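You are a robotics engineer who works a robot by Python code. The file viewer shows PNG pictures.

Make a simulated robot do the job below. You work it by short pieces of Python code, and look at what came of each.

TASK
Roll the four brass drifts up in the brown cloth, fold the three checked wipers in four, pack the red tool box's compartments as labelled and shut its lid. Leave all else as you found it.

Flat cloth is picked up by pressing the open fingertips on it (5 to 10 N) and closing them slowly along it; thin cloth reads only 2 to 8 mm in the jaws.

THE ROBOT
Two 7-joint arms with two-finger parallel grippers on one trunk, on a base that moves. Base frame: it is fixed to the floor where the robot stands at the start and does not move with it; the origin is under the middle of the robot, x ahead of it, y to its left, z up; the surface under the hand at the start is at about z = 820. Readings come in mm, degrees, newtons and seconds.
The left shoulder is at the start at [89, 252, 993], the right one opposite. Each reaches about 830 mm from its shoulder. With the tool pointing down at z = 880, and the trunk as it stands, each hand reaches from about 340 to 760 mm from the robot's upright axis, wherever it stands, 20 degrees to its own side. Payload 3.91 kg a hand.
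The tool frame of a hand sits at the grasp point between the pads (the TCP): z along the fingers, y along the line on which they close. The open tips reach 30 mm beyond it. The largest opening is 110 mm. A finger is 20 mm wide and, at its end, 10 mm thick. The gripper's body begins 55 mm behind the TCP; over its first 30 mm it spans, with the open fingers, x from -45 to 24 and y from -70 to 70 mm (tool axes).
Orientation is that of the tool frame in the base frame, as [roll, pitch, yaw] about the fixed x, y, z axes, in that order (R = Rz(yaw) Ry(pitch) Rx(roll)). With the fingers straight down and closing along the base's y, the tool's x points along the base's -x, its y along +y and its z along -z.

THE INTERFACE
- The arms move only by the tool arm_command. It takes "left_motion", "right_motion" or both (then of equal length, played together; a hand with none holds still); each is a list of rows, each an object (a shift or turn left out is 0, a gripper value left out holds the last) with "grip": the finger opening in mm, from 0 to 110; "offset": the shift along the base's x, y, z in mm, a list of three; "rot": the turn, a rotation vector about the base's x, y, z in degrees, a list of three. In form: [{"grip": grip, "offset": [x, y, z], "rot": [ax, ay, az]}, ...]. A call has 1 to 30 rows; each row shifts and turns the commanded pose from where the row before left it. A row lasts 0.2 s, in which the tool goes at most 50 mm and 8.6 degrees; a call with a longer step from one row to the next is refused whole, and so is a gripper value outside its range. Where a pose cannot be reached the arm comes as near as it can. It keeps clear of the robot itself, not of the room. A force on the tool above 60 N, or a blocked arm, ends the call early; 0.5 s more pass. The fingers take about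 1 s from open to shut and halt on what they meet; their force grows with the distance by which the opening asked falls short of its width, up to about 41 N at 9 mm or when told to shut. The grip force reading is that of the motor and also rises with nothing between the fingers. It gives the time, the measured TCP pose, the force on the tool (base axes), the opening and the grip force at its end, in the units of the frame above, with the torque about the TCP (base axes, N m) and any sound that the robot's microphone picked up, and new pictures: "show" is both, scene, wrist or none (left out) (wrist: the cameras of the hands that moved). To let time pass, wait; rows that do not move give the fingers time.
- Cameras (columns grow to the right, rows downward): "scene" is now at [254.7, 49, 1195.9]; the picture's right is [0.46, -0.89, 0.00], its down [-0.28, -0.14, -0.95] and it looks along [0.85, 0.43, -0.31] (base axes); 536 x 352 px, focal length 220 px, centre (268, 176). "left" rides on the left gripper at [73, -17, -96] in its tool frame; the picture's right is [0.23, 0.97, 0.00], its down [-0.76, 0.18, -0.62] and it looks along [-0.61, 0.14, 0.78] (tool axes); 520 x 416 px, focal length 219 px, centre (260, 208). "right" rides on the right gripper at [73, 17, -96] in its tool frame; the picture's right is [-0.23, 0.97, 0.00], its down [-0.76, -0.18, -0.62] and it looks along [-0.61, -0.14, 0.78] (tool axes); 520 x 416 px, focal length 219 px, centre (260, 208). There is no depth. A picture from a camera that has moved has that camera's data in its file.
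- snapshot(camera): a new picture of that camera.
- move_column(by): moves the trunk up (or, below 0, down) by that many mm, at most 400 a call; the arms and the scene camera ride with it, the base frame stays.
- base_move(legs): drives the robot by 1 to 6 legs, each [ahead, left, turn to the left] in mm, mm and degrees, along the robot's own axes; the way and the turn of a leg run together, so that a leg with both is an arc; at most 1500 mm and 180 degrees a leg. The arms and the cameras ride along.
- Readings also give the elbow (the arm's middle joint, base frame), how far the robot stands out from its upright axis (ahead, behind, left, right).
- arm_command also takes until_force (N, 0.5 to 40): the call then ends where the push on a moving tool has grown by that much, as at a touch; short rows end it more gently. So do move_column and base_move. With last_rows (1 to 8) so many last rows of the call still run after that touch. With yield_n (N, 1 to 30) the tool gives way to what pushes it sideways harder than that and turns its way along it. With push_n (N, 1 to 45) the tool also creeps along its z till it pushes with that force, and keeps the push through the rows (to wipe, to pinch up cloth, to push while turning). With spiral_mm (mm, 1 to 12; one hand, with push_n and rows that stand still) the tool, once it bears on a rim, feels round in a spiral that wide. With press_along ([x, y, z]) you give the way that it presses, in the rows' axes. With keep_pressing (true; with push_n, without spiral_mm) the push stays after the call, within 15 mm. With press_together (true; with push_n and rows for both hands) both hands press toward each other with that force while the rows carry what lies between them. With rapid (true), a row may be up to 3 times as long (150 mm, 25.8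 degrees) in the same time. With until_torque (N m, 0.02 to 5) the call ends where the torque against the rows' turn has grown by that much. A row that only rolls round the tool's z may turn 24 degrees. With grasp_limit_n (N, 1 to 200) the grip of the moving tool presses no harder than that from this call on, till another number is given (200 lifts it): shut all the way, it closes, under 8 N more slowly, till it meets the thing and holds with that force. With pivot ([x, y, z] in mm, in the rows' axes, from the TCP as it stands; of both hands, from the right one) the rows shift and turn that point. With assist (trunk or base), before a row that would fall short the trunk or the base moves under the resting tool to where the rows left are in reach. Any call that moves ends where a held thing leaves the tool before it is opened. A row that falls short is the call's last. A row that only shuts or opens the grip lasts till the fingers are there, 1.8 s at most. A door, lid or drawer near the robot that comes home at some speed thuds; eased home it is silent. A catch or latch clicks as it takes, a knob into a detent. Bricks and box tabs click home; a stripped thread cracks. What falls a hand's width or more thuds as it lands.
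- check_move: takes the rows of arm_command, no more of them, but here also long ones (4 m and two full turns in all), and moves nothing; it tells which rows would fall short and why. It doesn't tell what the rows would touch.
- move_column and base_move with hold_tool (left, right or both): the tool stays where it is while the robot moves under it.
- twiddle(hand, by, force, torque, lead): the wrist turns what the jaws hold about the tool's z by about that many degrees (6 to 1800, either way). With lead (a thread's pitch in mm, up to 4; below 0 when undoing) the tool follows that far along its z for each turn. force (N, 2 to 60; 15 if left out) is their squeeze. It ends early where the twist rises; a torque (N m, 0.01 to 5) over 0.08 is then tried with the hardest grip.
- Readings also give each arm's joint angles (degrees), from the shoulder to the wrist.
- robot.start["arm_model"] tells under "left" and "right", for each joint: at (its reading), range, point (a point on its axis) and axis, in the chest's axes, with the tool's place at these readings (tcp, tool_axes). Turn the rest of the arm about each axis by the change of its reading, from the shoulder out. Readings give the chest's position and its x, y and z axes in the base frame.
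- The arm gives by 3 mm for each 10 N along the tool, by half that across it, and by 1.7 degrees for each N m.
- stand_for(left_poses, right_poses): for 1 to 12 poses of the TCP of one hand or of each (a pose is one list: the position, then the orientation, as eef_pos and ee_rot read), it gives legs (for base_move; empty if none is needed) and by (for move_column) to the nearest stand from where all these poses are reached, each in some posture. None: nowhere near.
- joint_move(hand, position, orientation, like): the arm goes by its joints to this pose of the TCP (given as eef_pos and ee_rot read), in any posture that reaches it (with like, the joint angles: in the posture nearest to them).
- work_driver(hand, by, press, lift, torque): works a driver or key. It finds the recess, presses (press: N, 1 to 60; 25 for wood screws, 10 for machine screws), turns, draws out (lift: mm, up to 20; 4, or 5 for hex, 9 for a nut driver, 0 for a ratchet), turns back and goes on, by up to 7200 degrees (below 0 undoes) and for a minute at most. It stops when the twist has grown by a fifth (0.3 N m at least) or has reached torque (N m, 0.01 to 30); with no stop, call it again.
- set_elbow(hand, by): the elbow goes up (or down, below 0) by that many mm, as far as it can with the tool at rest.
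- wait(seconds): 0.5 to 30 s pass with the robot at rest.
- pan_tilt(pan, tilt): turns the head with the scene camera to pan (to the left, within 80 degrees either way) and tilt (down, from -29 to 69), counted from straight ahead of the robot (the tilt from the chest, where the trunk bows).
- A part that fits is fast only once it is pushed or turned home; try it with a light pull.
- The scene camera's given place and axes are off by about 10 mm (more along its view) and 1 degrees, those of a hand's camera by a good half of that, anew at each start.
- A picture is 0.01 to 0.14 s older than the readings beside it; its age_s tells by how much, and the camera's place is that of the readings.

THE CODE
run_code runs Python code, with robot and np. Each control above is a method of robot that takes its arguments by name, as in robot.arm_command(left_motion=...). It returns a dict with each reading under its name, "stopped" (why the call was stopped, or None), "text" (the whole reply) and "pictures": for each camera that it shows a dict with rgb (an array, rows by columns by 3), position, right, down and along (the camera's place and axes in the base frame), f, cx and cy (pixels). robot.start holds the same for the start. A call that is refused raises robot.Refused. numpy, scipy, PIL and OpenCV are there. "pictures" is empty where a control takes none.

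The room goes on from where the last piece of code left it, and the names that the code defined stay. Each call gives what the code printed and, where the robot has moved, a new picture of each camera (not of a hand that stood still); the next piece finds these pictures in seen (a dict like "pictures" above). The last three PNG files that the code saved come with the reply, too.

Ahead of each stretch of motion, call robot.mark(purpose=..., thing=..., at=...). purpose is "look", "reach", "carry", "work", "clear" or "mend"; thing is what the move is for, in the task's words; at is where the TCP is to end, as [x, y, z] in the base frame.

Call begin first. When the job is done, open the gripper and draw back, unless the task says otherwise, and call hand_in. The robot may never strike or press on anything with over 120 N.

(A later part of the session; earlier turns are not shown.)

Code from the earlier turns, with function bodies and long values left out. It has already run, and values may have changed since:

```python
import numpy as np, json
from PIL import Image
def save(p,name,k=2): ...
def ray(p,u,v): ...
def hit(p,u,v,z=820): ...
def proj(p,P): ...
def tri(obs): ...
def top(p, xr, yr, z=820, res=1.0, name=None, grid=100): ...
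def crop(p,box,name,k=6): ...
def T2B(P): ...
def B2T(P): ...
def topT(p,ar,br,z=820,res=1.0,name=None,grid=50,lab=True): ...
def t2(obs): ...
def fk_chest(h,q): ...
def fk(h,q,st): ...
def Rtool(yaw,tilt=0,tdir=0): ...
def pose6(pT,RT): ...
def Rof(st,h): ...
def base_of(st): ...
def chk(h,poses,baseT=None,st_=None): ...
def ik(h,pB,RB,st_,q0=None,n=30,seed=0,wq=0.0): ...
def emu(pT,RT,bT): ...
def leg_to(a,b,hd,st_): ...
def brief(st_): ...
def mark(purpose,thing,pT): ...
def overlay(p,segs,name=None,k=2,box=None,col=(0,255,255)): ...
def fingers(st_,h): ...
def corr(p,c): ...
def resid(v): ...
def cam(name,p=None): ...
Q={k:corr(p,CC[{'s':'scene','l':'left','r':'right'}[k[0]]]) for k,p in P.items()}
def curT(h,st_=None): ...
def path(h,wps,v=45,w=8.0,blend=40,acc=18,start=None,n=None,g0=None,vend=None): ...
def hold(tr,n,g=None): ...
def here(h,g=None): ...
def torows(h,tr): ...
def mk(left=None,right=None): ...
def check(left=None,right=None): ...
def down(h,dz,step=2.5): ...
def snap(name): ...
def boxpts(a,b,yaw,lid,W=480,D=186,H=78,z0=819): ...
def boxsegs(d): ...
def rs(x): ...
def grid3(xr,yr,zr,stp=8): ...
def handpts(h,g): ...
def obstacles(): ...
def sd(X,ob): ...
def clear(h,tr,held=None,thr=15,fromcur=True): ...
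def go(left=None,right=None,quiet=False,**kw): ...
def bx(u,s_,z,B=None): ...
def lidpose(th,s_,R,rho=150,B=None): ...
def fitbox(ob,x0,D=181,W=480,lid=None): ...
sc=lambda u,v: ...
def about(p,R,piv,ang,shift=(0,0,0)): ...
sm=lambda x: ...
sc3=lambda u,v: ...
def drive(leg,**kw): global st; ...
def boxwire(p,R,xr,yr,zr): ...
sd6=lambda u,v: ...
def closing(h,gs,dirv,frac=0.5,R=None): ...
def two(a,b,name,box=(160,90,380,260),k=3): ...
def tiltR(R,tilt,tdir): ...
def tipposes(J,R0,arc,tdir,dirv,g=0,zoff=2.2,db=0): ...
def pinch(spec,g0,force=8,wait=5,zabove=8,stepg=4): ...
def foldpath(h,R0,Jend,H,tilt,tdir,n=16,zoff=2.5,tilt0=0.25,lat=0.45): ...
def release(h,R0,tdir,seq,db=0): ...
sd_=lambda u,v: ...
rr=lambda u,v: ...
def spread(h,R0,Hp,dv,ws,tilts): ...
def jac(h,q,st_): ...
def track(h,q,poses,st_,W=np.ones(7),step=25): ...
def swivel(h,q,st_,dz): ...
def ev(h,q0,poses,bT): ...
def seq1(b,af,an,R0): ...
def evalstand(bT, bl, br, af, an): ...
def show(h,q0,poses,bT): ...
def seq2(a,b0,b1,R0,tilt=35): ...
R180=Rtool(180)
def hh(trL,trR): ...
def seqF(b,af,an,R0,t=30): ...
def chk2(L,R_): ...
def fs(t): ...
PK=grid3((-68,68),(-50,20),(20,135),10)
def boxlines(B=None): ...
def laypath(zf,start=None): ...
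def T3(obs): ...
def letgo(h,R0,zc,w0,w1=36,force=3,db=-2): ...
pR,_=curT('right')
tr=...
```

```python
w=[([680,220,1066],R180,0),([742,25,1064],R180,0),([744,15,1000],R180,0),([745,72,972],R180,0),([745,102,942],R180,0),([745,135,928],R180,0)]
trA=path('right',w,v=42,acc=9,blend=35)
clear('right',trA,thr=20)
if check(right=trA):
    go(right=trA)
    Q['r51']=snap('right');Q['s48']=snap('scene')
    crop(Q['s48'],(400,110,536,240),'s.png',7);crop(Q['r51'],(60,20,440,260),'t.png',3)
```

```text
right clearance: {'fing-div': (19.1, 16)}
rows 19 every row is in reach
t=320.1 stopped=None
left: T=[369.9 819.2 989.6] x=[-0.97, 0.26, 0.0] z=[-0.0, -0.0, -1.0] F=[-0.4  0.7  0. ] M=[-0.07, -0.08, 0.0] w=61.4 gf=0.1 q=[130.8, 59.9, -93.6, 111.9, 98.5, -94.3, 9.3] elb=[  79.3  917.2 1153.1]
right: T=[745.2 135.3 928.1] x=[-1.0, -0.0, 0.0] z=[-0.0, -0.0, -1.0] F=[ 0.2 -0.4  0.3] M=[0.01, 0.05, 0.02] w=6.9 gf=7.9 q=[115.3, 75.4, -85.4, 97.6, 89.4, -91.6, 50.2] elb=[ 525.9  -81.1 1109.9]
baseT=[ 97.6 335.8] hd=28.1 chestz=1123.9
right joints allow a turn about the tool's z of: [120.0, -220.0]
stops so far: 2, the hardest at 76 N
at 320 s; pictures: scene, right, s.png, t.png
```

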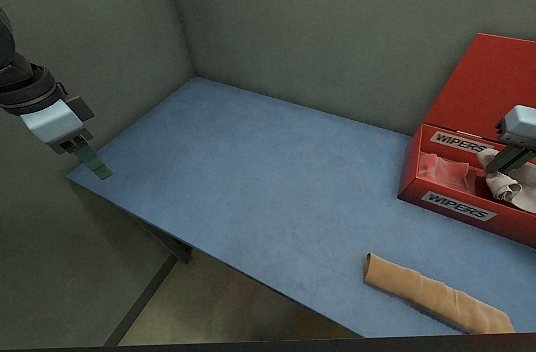

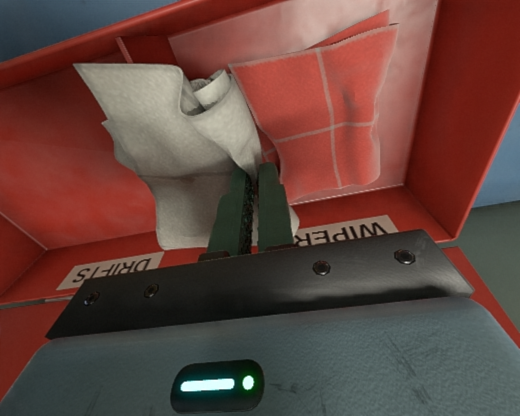

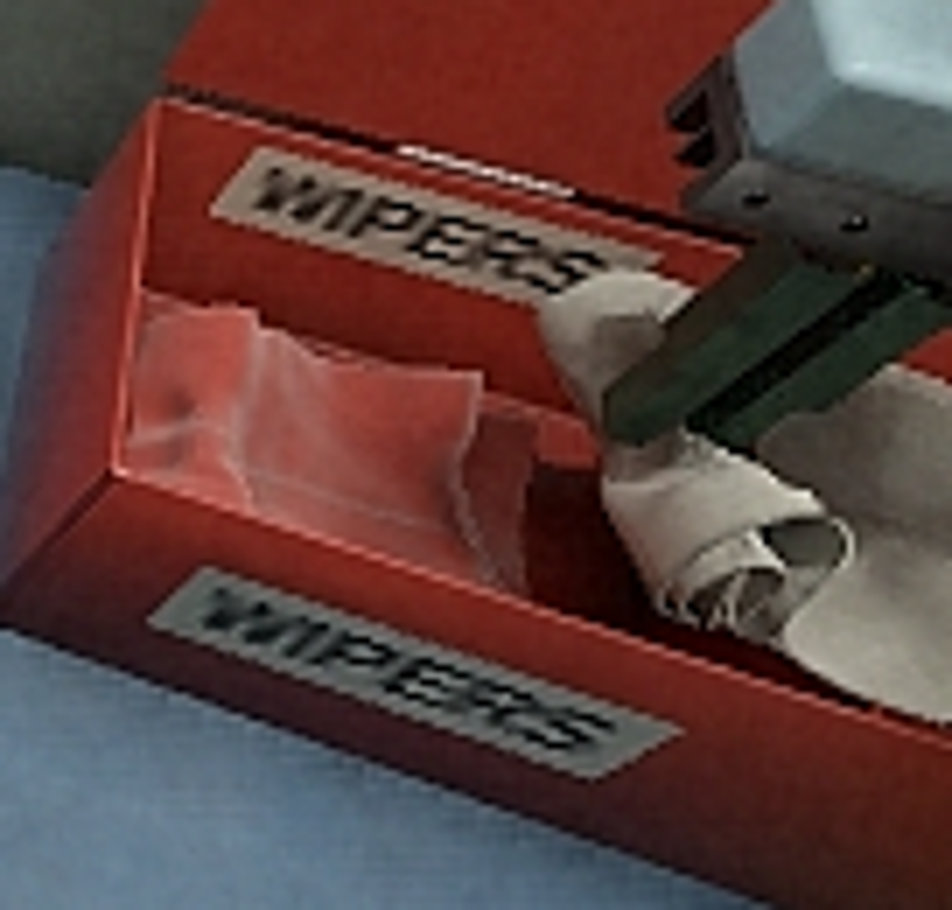

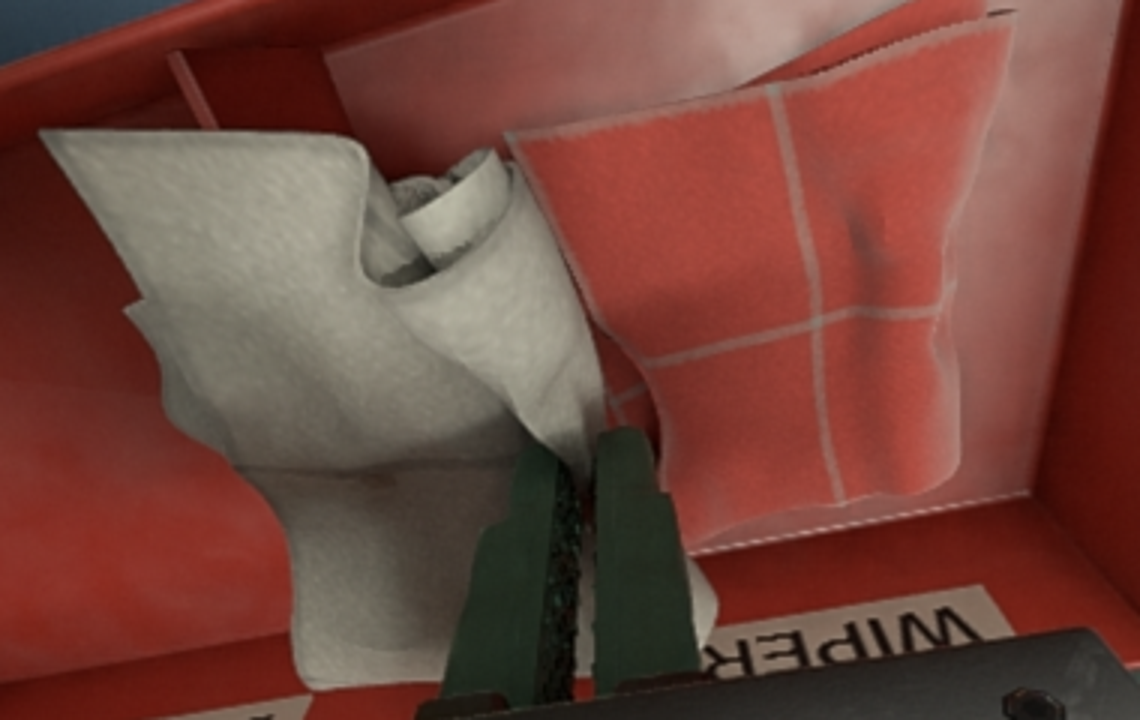

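```python
w=[([745,175,917],R180,0),([745,202,896],R180,0),([745,214,876],R180,0)]
trB=path('right',w,v=17,acc=9,blend=20)
clear('right',trB,thr=20)
if check(right=trB):
    go(right=trB)
    Q['r52']=snap('right');Q['s49']=snap('scene')
    crop(Q['s49'],(400,110,536,240),'s.png',7);crop(Q['r52'],(20,0,440,260),'t.png',3)
    topT(Q['r52'],(640,850),(60,300),z=838,res=0.35,grid=20,name='u.png')
```

```text
right clearance: {}
rows 8 every row is in reach
t=322.6 stopped=None
left: T=[370.  819.3 989.7] x=[-0.97, 0.26, 0.0] z=[-0.0, -0.0, -1.0] F=[0.  0.6 0.4] M=[-0.08, -0.03, 0.0] w=61.4 gf=0.1 q=[130.9, 59.9, -93.6, 112.0, 98.5, -94.4, 9.3] elb=[  79.3  917.2 1153.1]
right: T=[745.3 214.5 875.7] x=[-1.0, -0.0, 0.0] z=[-0.0, -0.0, -1.0] F=[ 0.2 -0.2  0.4] M=[-0.03, 0.04, 0.02] w=6.9 gf=7.7 q=[111.7, 64.8, -88.9, 95.5, 86.6, -85.2, 58.9] elb=[ 562.7  -32.1 1094. ]
baseT=[ 97.6 335.8] hd=28.1 chestz=1123.2
right joints allow a turn about the tool's z of: [110.0, -230.0]
stops so far: 2, the hardest at 76 N
at 323 s; pictures: scene, right, s.png, t.png, u.png
```

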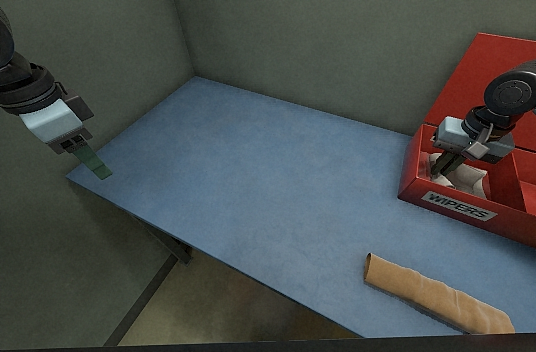

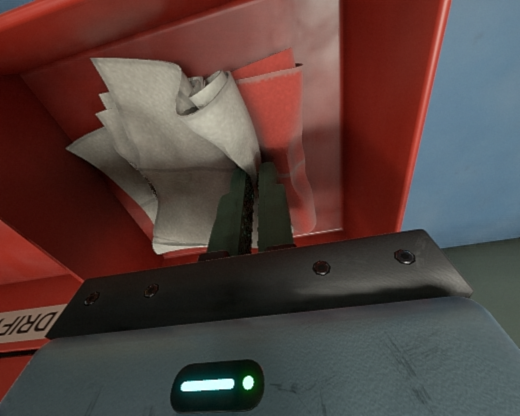

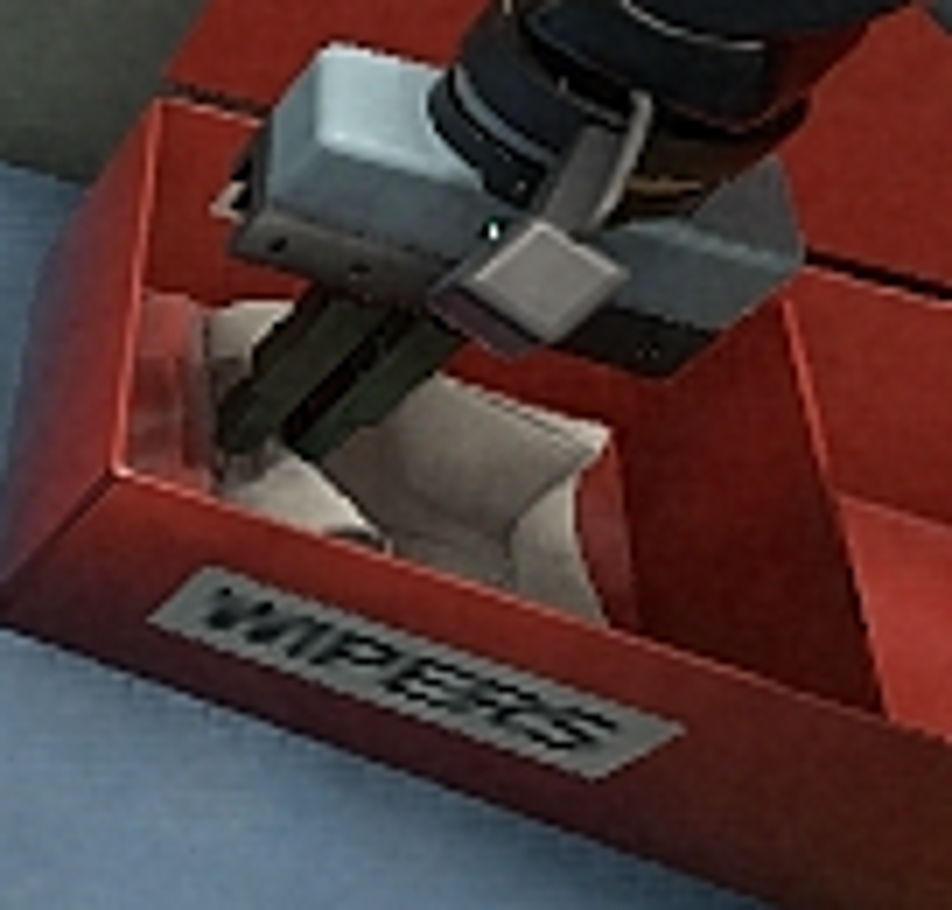

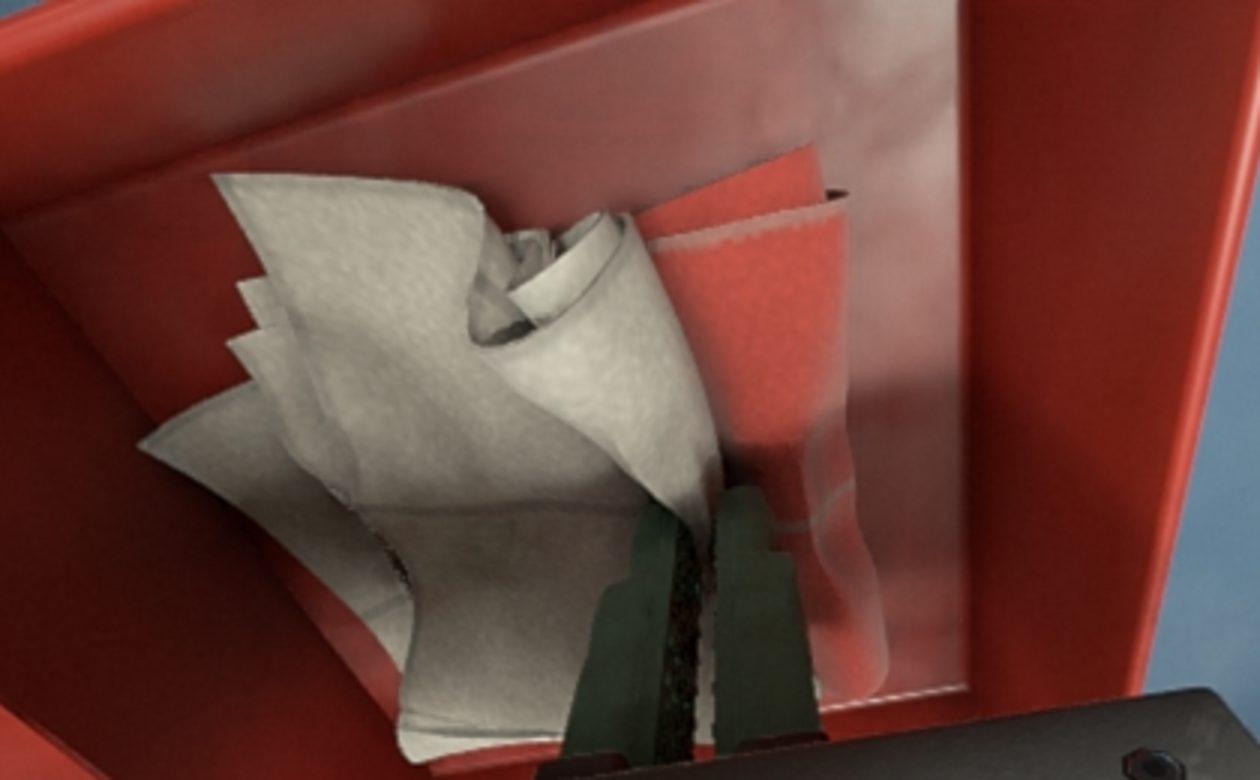

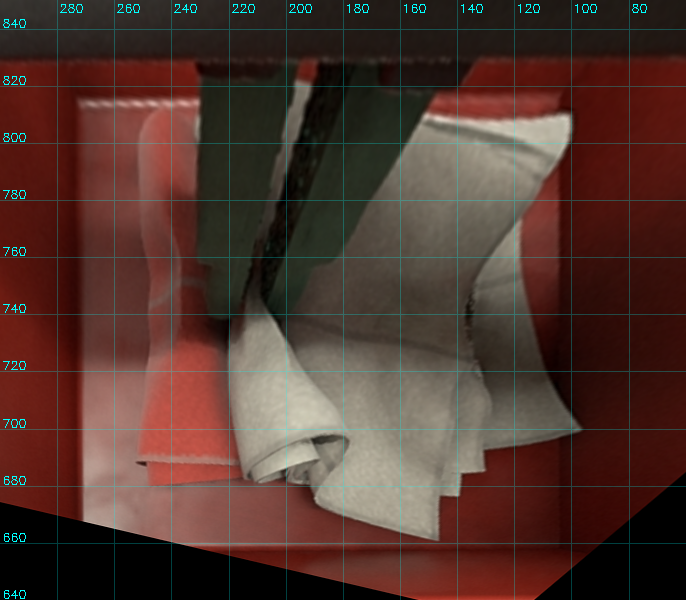

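```python
pR,_=curT('right')
tr=[(pR+[0,4,-3],R180,0),(pR+[0,9,-4],R180,14),(pR+[0,14,-3],R180,26),(pR+[0,16,3],R180,30)]
tr+=path('right',[(pR+[0,14,30],R180,30),([735,200,930],R180,24)],v=25,acc=12,start=tr[-1][:2],g0=30)
clear('right',tr,thr=15)
mark('clear','folded white wiper',[735,200,930])
go(right=tr)
Q['r53']=snap('right');Q['s50']=snap('scene')
crop(Q['s50'],(400,110,536,240),'s.png',7);crop(Q['r53'],(60,0,400,260),'t.png',3)
topT(Q['r53'],(640,850),(60,300),z=838,res=0.35,grid=20,name='u.png')
```

```text
right clearance: {}
t=324.9 stopped=None
left: T=[369.9 819.4 989.6] x=[-0.97, 0.26, 0.0] z=[-0.0, -0.0, -1.0] F=[-0.1  0.7  0.4] M=[-0.08, -0.04, 0.0] w=61.4 gf=0.1 q=[130.9, 59.9, -93.6, 111.9, 98.5, -94.4, 9.3] elb=[  79.3  917.2 1153.1]
right: T=[734.1 199.7 930.9] x=[-1.0, -0.0, -0.0] z=[0.0, 0.0, -1.0] F=[ 0.3 -0.   0. ] M=[-0.02, 0.06, 0.0] w=24.4 gf=0.1 q=[115.6, 68.5, -84.8, 99.8, 89.2, -92.3, 59.3] elb=[ 551.7  -49.4 1108.1]
baseT=[ 97.6 335.8] hd=28.1 chestz=1123.2
right joints allow a turn about the tool's z of: [110.0, -230.0]
stops so far: 2, the hardest at 76 N
at 325 s; pictures: scene, right, s.png, t.png, u.png
```

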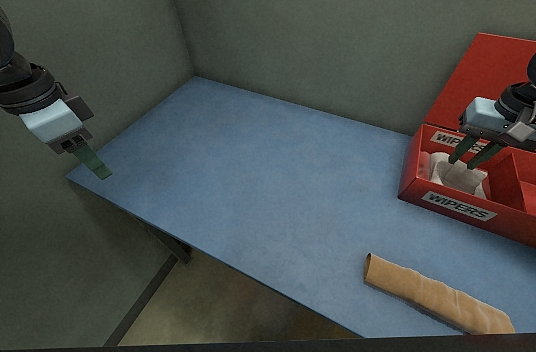

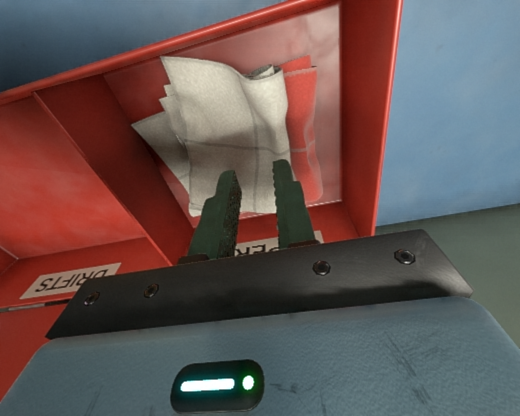

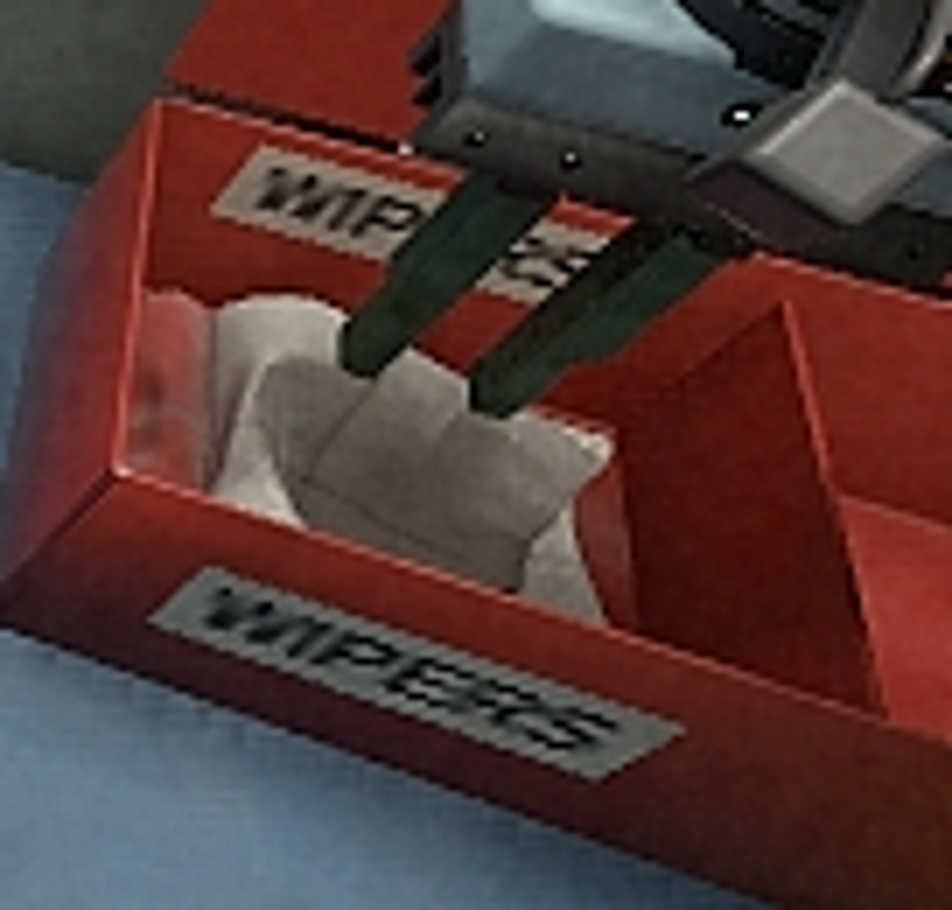

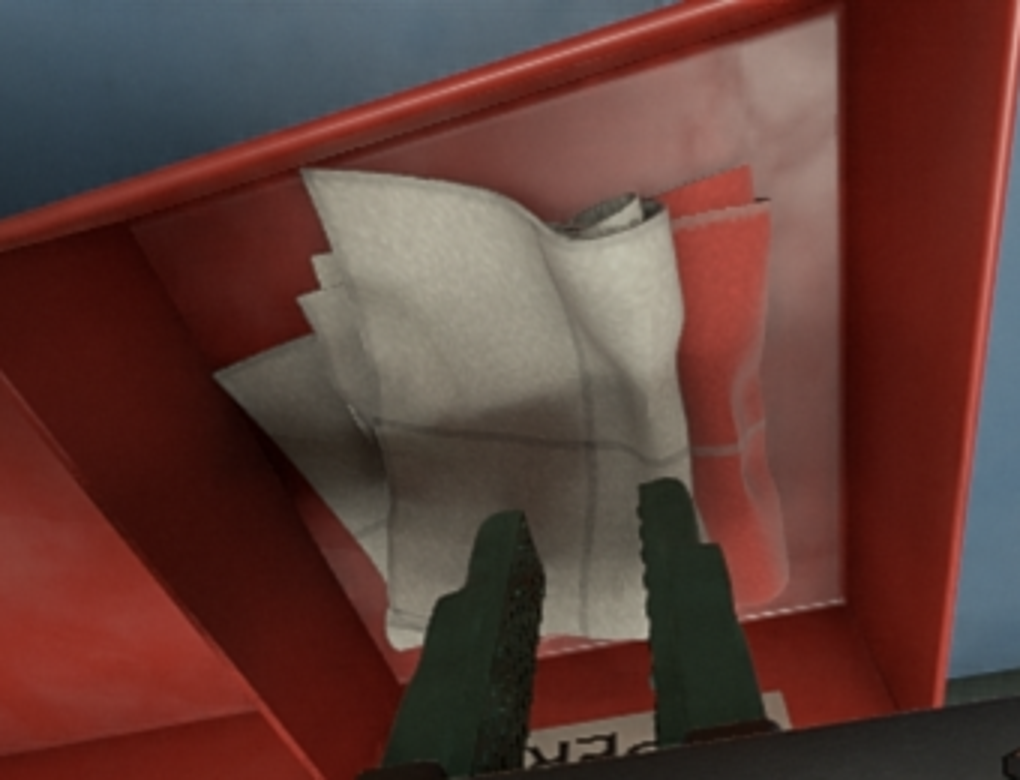

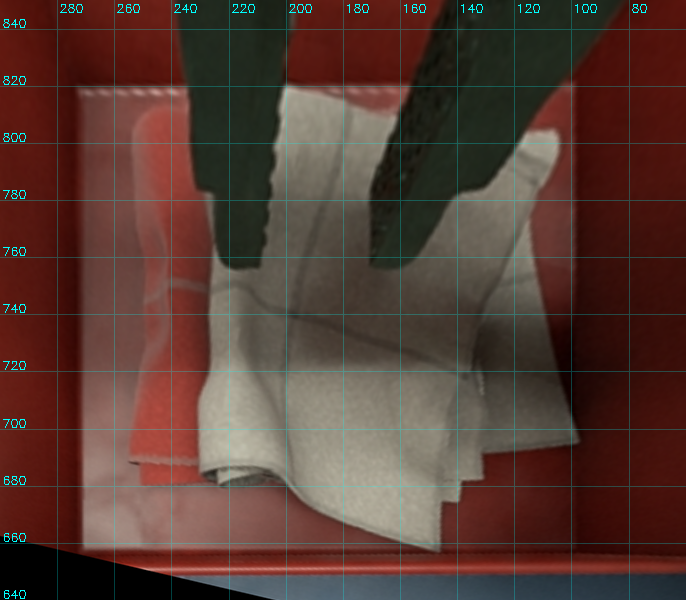

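```python
RS=Rtool(193);dv=np.array([np.sin(np.radians(13)),-np.cos(np.radians(13)),0])
Hp=np.array([700,249,831.])
def sp_tilt(w,dz=5.1): return float(np.degrees(np.arctan(dz/(w+10))))
p0,R0,g0=spread('right',RS,Hp,dv,[38],[sp_tilt(38)])[0];print(np.round(p0))
tr=path('right',[(p0+[0,0,35],R0,38),(p0,R0,38)],v=25,acc=10)
clear('right',tr,thr=20)
if check(right=tr):
    mark('mend','folded white wiper',p0)
    go(right=tr,quiet=True)
    go(right=[(p0,R0,38)]*6,push_n=4.5)
    Q['r54']=snap('right');crop(Q['r54'],(60,0,400,260),'t.png',3)
```

```text
[706. 224. 864.]
right clearance: {'fing-lw': (12.4, 6), 'fing-table': (13.0, 6), 'body-front': (18.8, 6), 'body-lw': (15.6, 6)}
rows 6 every row is in reach
t=328.0 stopped=None
left: T=[369.6 819.5 989.6] x=[-0.97, 0.26, 0.0] z=[-0.0, -0.0, -1.0] F=[-0.4  0.6  0.4] M=[-0.06, -0.09, 0.0] w=61.4 gf=0.1 q=[130.9, 59.9, -93.6, 111.9, 98.5, -94.4, 9.3] elb=[  79.3  917.2 1153.1]
right: T=[705.6 223.7 861.3] x=[-0.97, -0.23, -0.0] z=[0.03, -0.1, -0.99] F=[0.1 0.5 3.9] M=[0.04, 0.08, 0.0] w=37.0 gf=0.7 q=[110.7, 64.4, -90.7, 104.7, 81.0, -88.1, 56.0] elb=[ 563.2  -30.1 1089.1]
baseT=[ 97.5 335.8] hd=28.1 chestz=1123.3
right joints allow a turn about the tool's z of: [110.0, -220.0]
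stops so far: 2, the hardest at 76 N
at 328 s; pictures: scene, right, t.png
```

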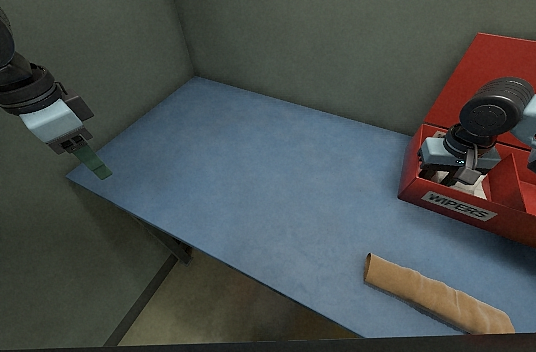

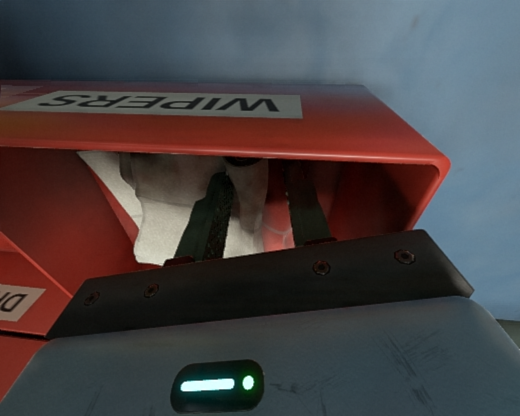

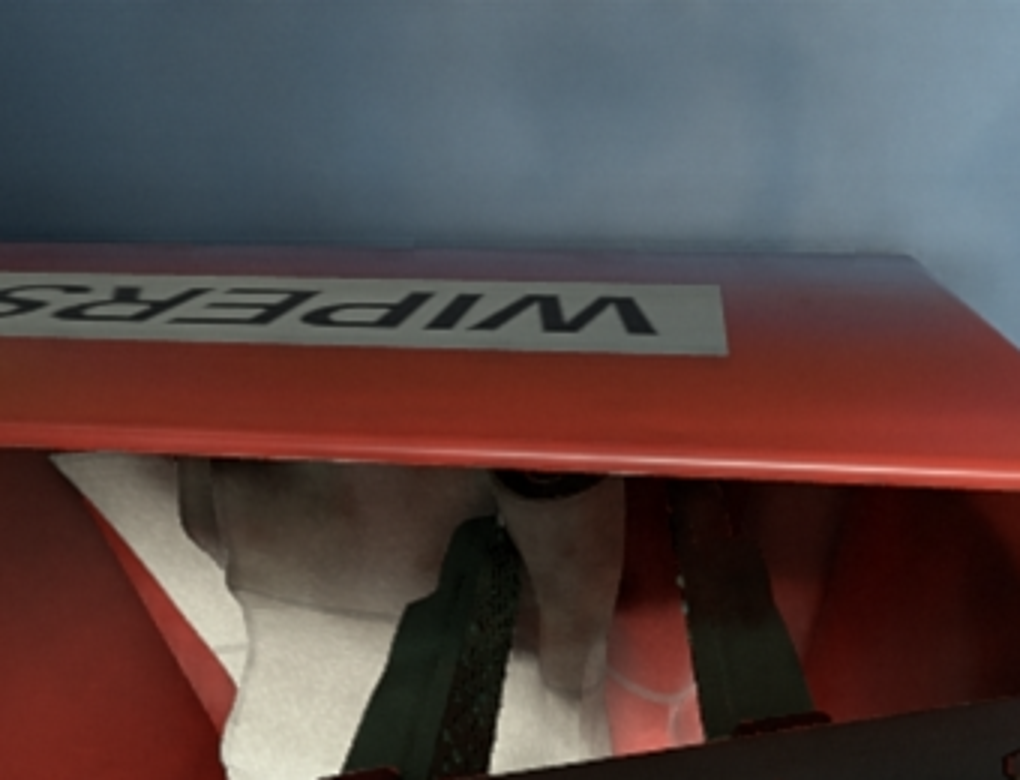

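```python
pR,RR_=curT('right');y=RR_[:,1]*np.sign(RR_[:,1]@dv);Hp2=pR+30*RR_[:,2]-y*(10+19)
ws=[42,47,52,57,62,67,72]
tr=spread('right',RS,Hp2,dv,ws,[sp_tilt(w,5.3) for w in ws]);tr+=hold(tr,1)
clear('right',tr,thr=15)
go(right=tr,push_n=4)
pR,RR_=curT('right')
tr=path('right',[(pR+[0,0,25],RR_,72),([735,200,935],R180,72)],v=30,acc=12)
clear('right',tr,thr=12);go(right=tr,quiet=True)
Q['r55']=snap('right');Q['s51']=snap('scene')
crop(Q['s51'],(400,110,536,240),'s.png',7);crop(Q['r55'],(60,0,400,260),'t.png',3)
topT(Q['r55'],(640,850),(60,300),z=838,res=0.35,grid=20,name='u.png')
```

```text
right clearance: {'fing-lw': (12.8, 1), 'fing-table': (10.4, 8), 'body-lw': (12.9, 1)}
t=329.9 stopped=None
left: T=[369.7 819.4 989.6] x=[-0.97, 0.26, 0.0] z=[-0.0, -0.0, -1.0] F=[-0.6  0.7  0.3] M=[-0.07, -0.11, 0.0] w=61.4 gf=0.0 q=[130.9, 59.9, -93.6, 111.9, 98.5, -94.4, 9.3] elb=[  79.3  917.2 1153.1]
right: T=[710.3 205.8 860.6] x=[-0.98, -0.22, 0.01] z=[0.01, -0.06, -1.0] F=[0.3 0.6 2.8] M=[0.05, 0.16, 0.01] w=72.6 gf=0.1 q=[109.8, 67.7, -89.8, 104.1, 82.9, -85.9, 52.3] elb=[ 552.7  -46.4 1090.1]
baseT=[ 97.6 335.8] hd=28.1 chestz=1123.2
right joints allow a turn about the tool's z of: [120.0, -220.0]
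stops so far: 2, the hardest at 76 N
right clearance: {}
at 332 s; pictures: scene, right, s.png, t.png, u.png
```

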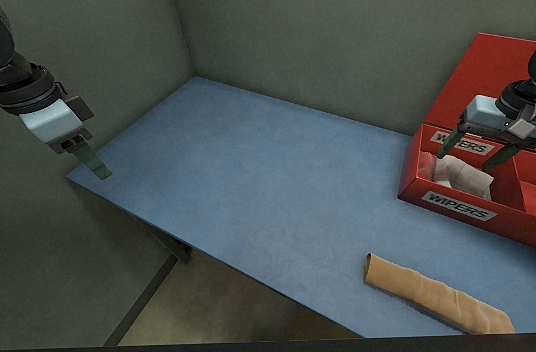

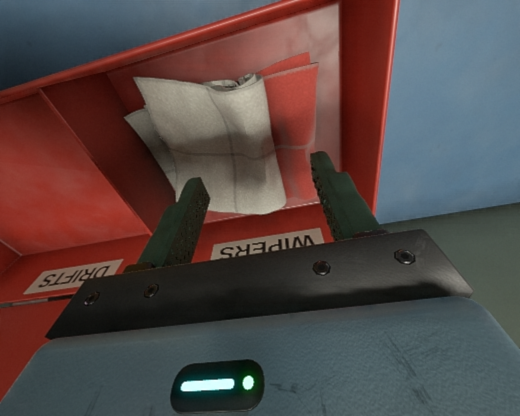

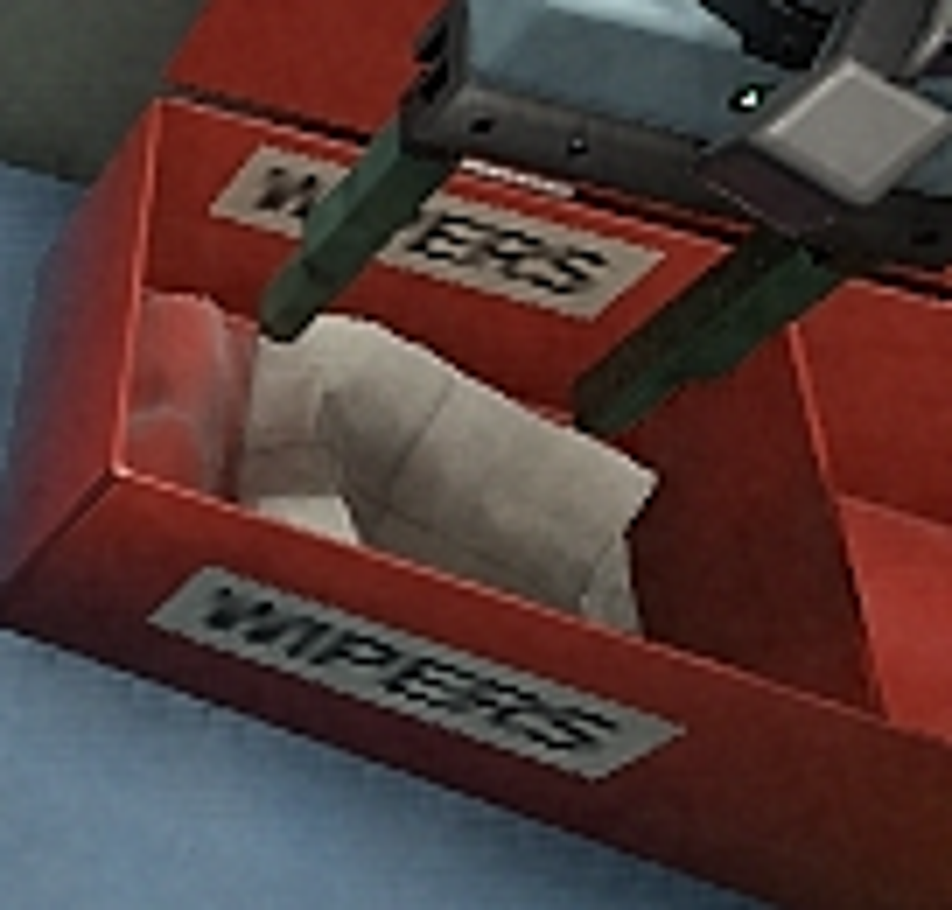

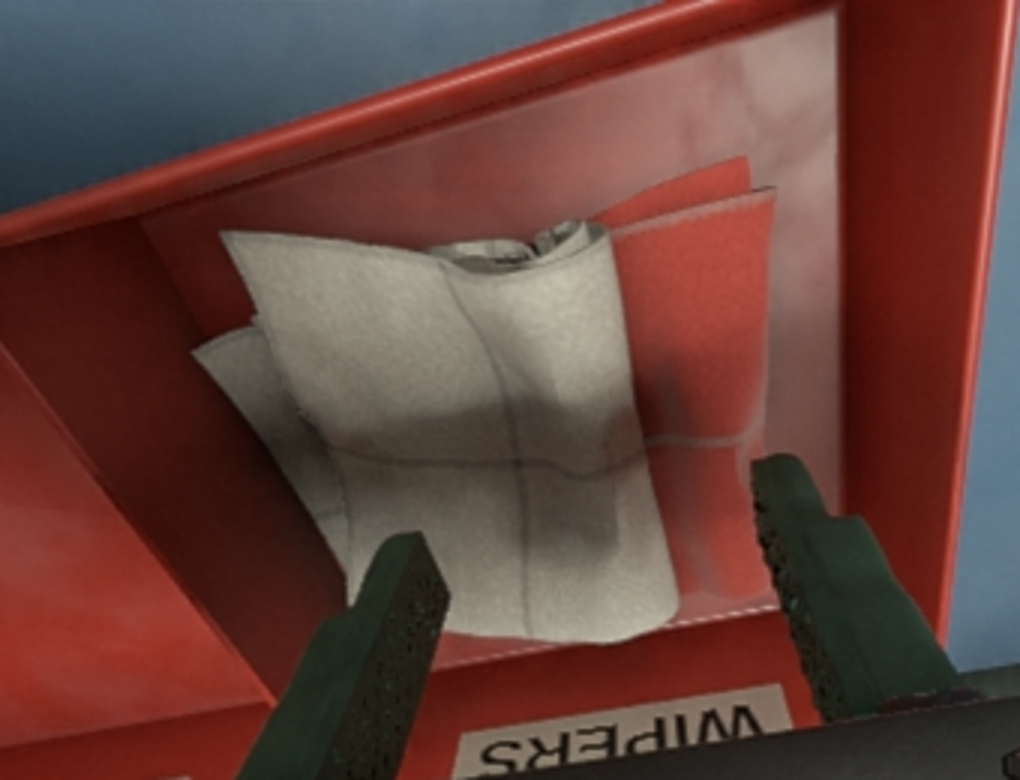

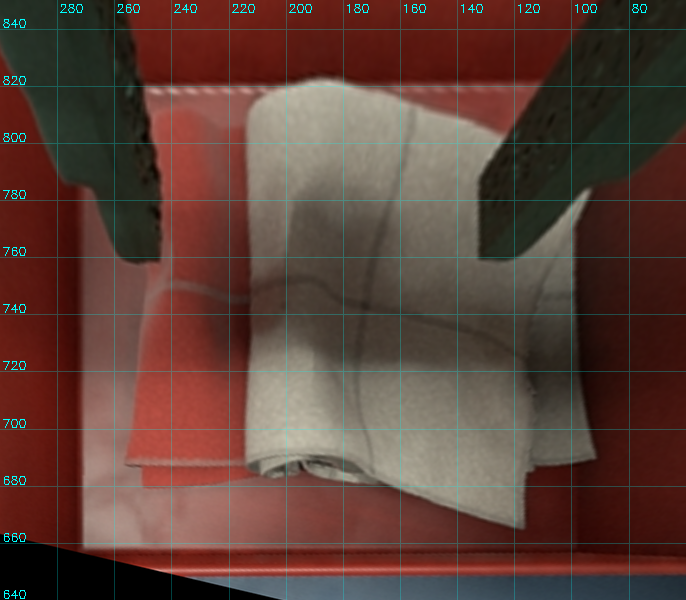

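```python
a_=np.array(Image.fromarray(Q['r55']['rgb']).crop((190,60,280,105)).resize((1080,540),Image.LANCZOS))
b_=np.array(Image.fromarray(Q['r53']['rgb']).crop((215,50,305,95)).resize((1080,540),Image.LANCZOS))
Image.fromarray(np.vstack([a_,b_])).save('t.png')
ps,pr=Q['s51'],Q['r55']
for nm,us,ur in [('bulge@line',(400+325/7,110+440/7),(60+590/3,478/3)),('cross',(400+385/7,110+500/7),(60+517/3,462/3)),('edge@line',(400+583/7,110+597/7),(60+330/3,446/3)),('crease@line',(400+243/7,110+455/7),(60+645/3,455/3))]:
    r_=tri([(ps,*us),(pr,*ur)]);print(nm,B2T(r_[0]),r_[1])
```

```text
bulge@line [747.9 196.1 850.2] [array([0.4, 0.4]), array([1.1, 0.4])]
cross [742.  172.6 839.3] [array([-0.,  0.]), array([-0.1, -0. ])]
edge@line [722.4 120.2 844.3] [array([-0.1,  0. ]), array([-0., -0.])]
crease@line [752.5 211.2 829.7] [array([-0.2, -0.2]), array([-0.7, -0.4])]
at 332 s; pictures: t.png
```

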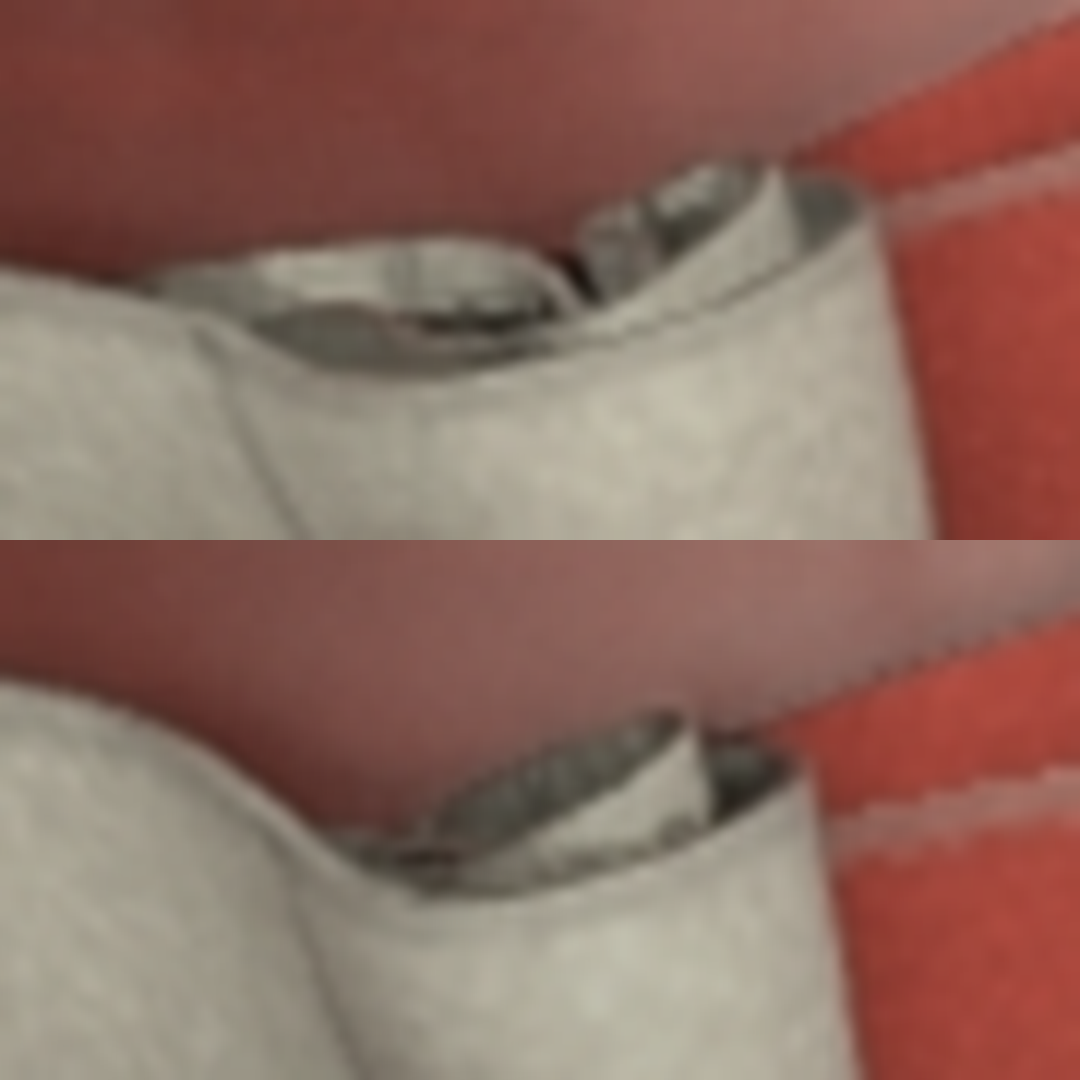

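```python
q=np.array([735,186.5,866.])
tr=path('right',[(q+[0,0,35],R180,38),(q,R180,38)],v=25,acc=10)
clear('right',tr,thr=15)
mark('mend','folded white wiper',[735,197,861])
go(right=tr,quiet=True)
tr=[(q,R180,38)]*5+[(q+[0,(w-38)/2,0],R180,w) for w in (42,46,50,54,58,58)]
go(right=tr,push_n=4.5)
pR,RR_=curT('right')
tr=path('right',[(pR+[0,0,25],R180,58),([735,195,935],R180,58)],v=30,acc=12)
go(right=tr,quiet=True)
Q['r56']=snap('right');Q['s52']=snap('scene')
crop(Q['s52'],(400,110,536,240),'s.png',7);crop(Q['r56'],(60,0,400,260),'t.png',3)
topT(Q['r56'],(640,850),(60,300),z=838,res=0.35,grid=20,name='u.png')
```

```text
right clearance: {}
t=335.8 stopped=None
left: T=[369.6 819.3 989.7] x=[-0.97, 0.26, 0.0] z=[-0.0, -0.0, -1.0] F=[-0.5  0.9  0.3] M=[-0.09, -0.11, 0.0] w=61.4 gf=0.0 q=[130.9, 59.9, -93.5, 111.9, 98.5, -94.4, 9.3] elb=[  79.3  917.2 1153.1]
right: T=[734.3 196.2 860.2] x=[-1.0, -0.0, 0.0] z=[-0.0, -0.01, -1.0] F=[ 0.3 -0.5  3.2] M=[-0.07, -0.02, 0.02] w=58.4 gf=0.0 q=[109.0, 68.0, -88.3, 98.4, 85.3, -83.5, 58.7] elb=[ 551.2  -48.1 1088.9]
baseT=[ 97.6 335.8] hd=28.1 chestz=1123.3
right joints allow a turn about the tool's z of: [110.0, -230.0]
stops so far: 2, the hardest at 76 N
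at 337 s; pictures: scene, right, s.png, t.png, u.png
```

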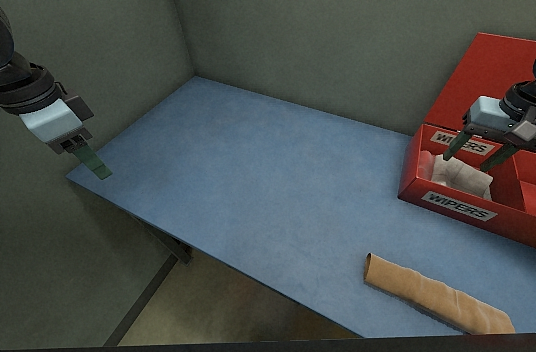

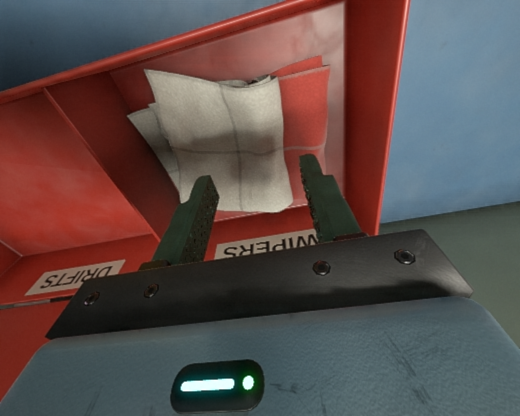

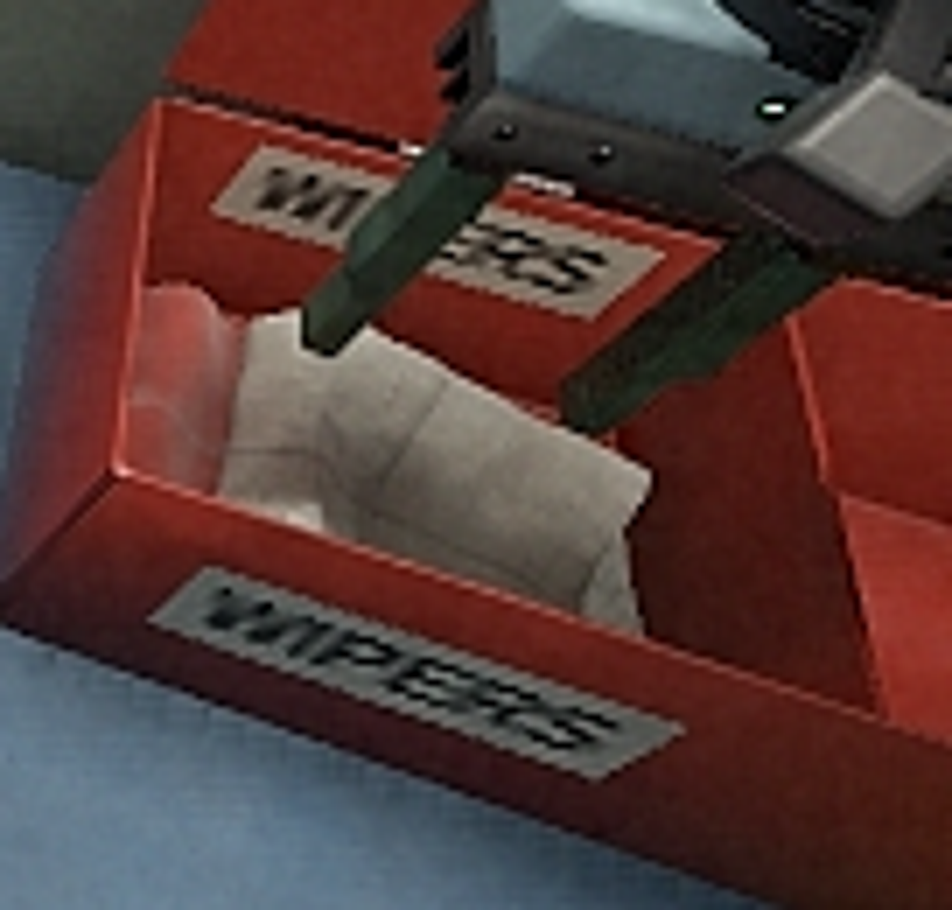

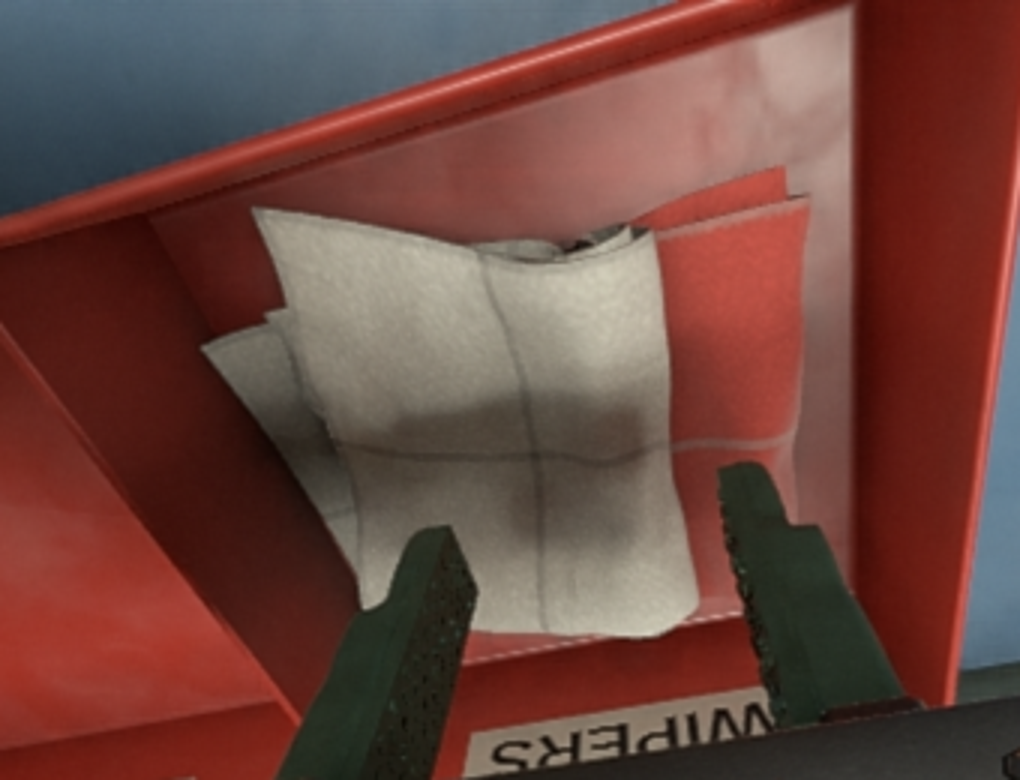

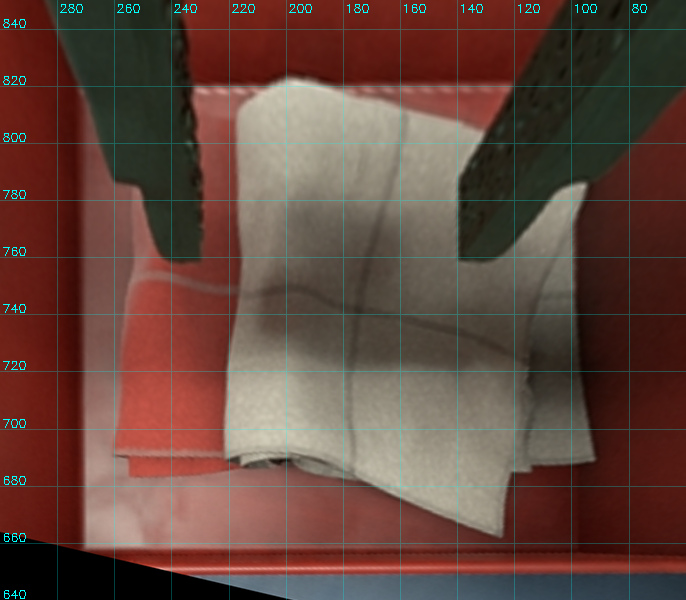

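```python
def strokepose(Hp,yawd,w,dz):
    dv=np.array([np.sin(np.radians(yawd)),-np.cos(np.radians(yawd)),0]);return spread('right',Rtool(180+yawd),Hp,dv,[w],[sp_tilt(w,dz)])[0]
Hp=np.array([702,253,832.])
S=[strokepose(Hp,y,w,6.3) for y,w in [(0,70),(1.5,74),(3,78),(5,83),(7,88),(8.5,92),(10,96)]]
tr=path('right',[(S[0][0]+[0,0,35],S[0][1],70),S[0]],v=25,acc=10)
clear('right',tr+S,thr=15)
mark('mend','folded white wiper',S[-1][0])
go(right=tr,quiet=True)
go(right=[S[0]]*5+S[1:]+[S[-1]],push_n=4)
pR,RR_=curT('right')
tr=path('right',[(pR+[0,0,25],RR_,96),([735,192,940],R180,90)],v=30,acc=12)
clear('right',tr,thr=12);go(right=tr,quiet=True)
Q['r57']=snap('right');Q['s53']=snap('scene')
crop(Q['s53'],(400,110,536,240),'s.png',7);crop(Q['r57'],(60,0,400,260),'t.png',3)
topT(Q['r57'],(640,850),(60,300),z=840,res=0.35,grid=20,name='u.png')
```

```text
right clearance: {'fing-lw': (12.0, 13), 'fing-table': (14.0, 12)}
t=341.4 stopped=None
left: T=[369.6 819.5 989.6] x=[-0.97, 0.26, 0.0] z=[-0.0, -0.0, -1.0] F=[-0.4  0.8  0.1] M=[-0.09, -0.09, 0.0] w=61.4 gf=0.0 q=[130.9, 59.9, -93.6, 111.9, 98.5, -94.3, 9.3] elb=[  79.3  917.2 1153.1]
right: T=[711.3 197.3 860.9] x=[-0.99, -0.17, -0.0] z=[0.01, -0.05, -1.0] F=[-0.   0.5  2.8] M=[0.1, 0.1, -0.01] w=96.4 gf=0.1 q=[108.5, 69.1, -88.2, 104.3, 82.9, -85.5, 54.1] elb=[ 548.   -53.4 1089.1]
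baseT=[ 97.6 335.8] hd=28.1 chestz=1123.6
right joints allow a turn about the tool's z of: [110.0, -220.0]
stops so far: 2, the hardest at 76 N
right clearance: {}
at 343 s; pictures: scene, right, s.png, t.png, u.png
```

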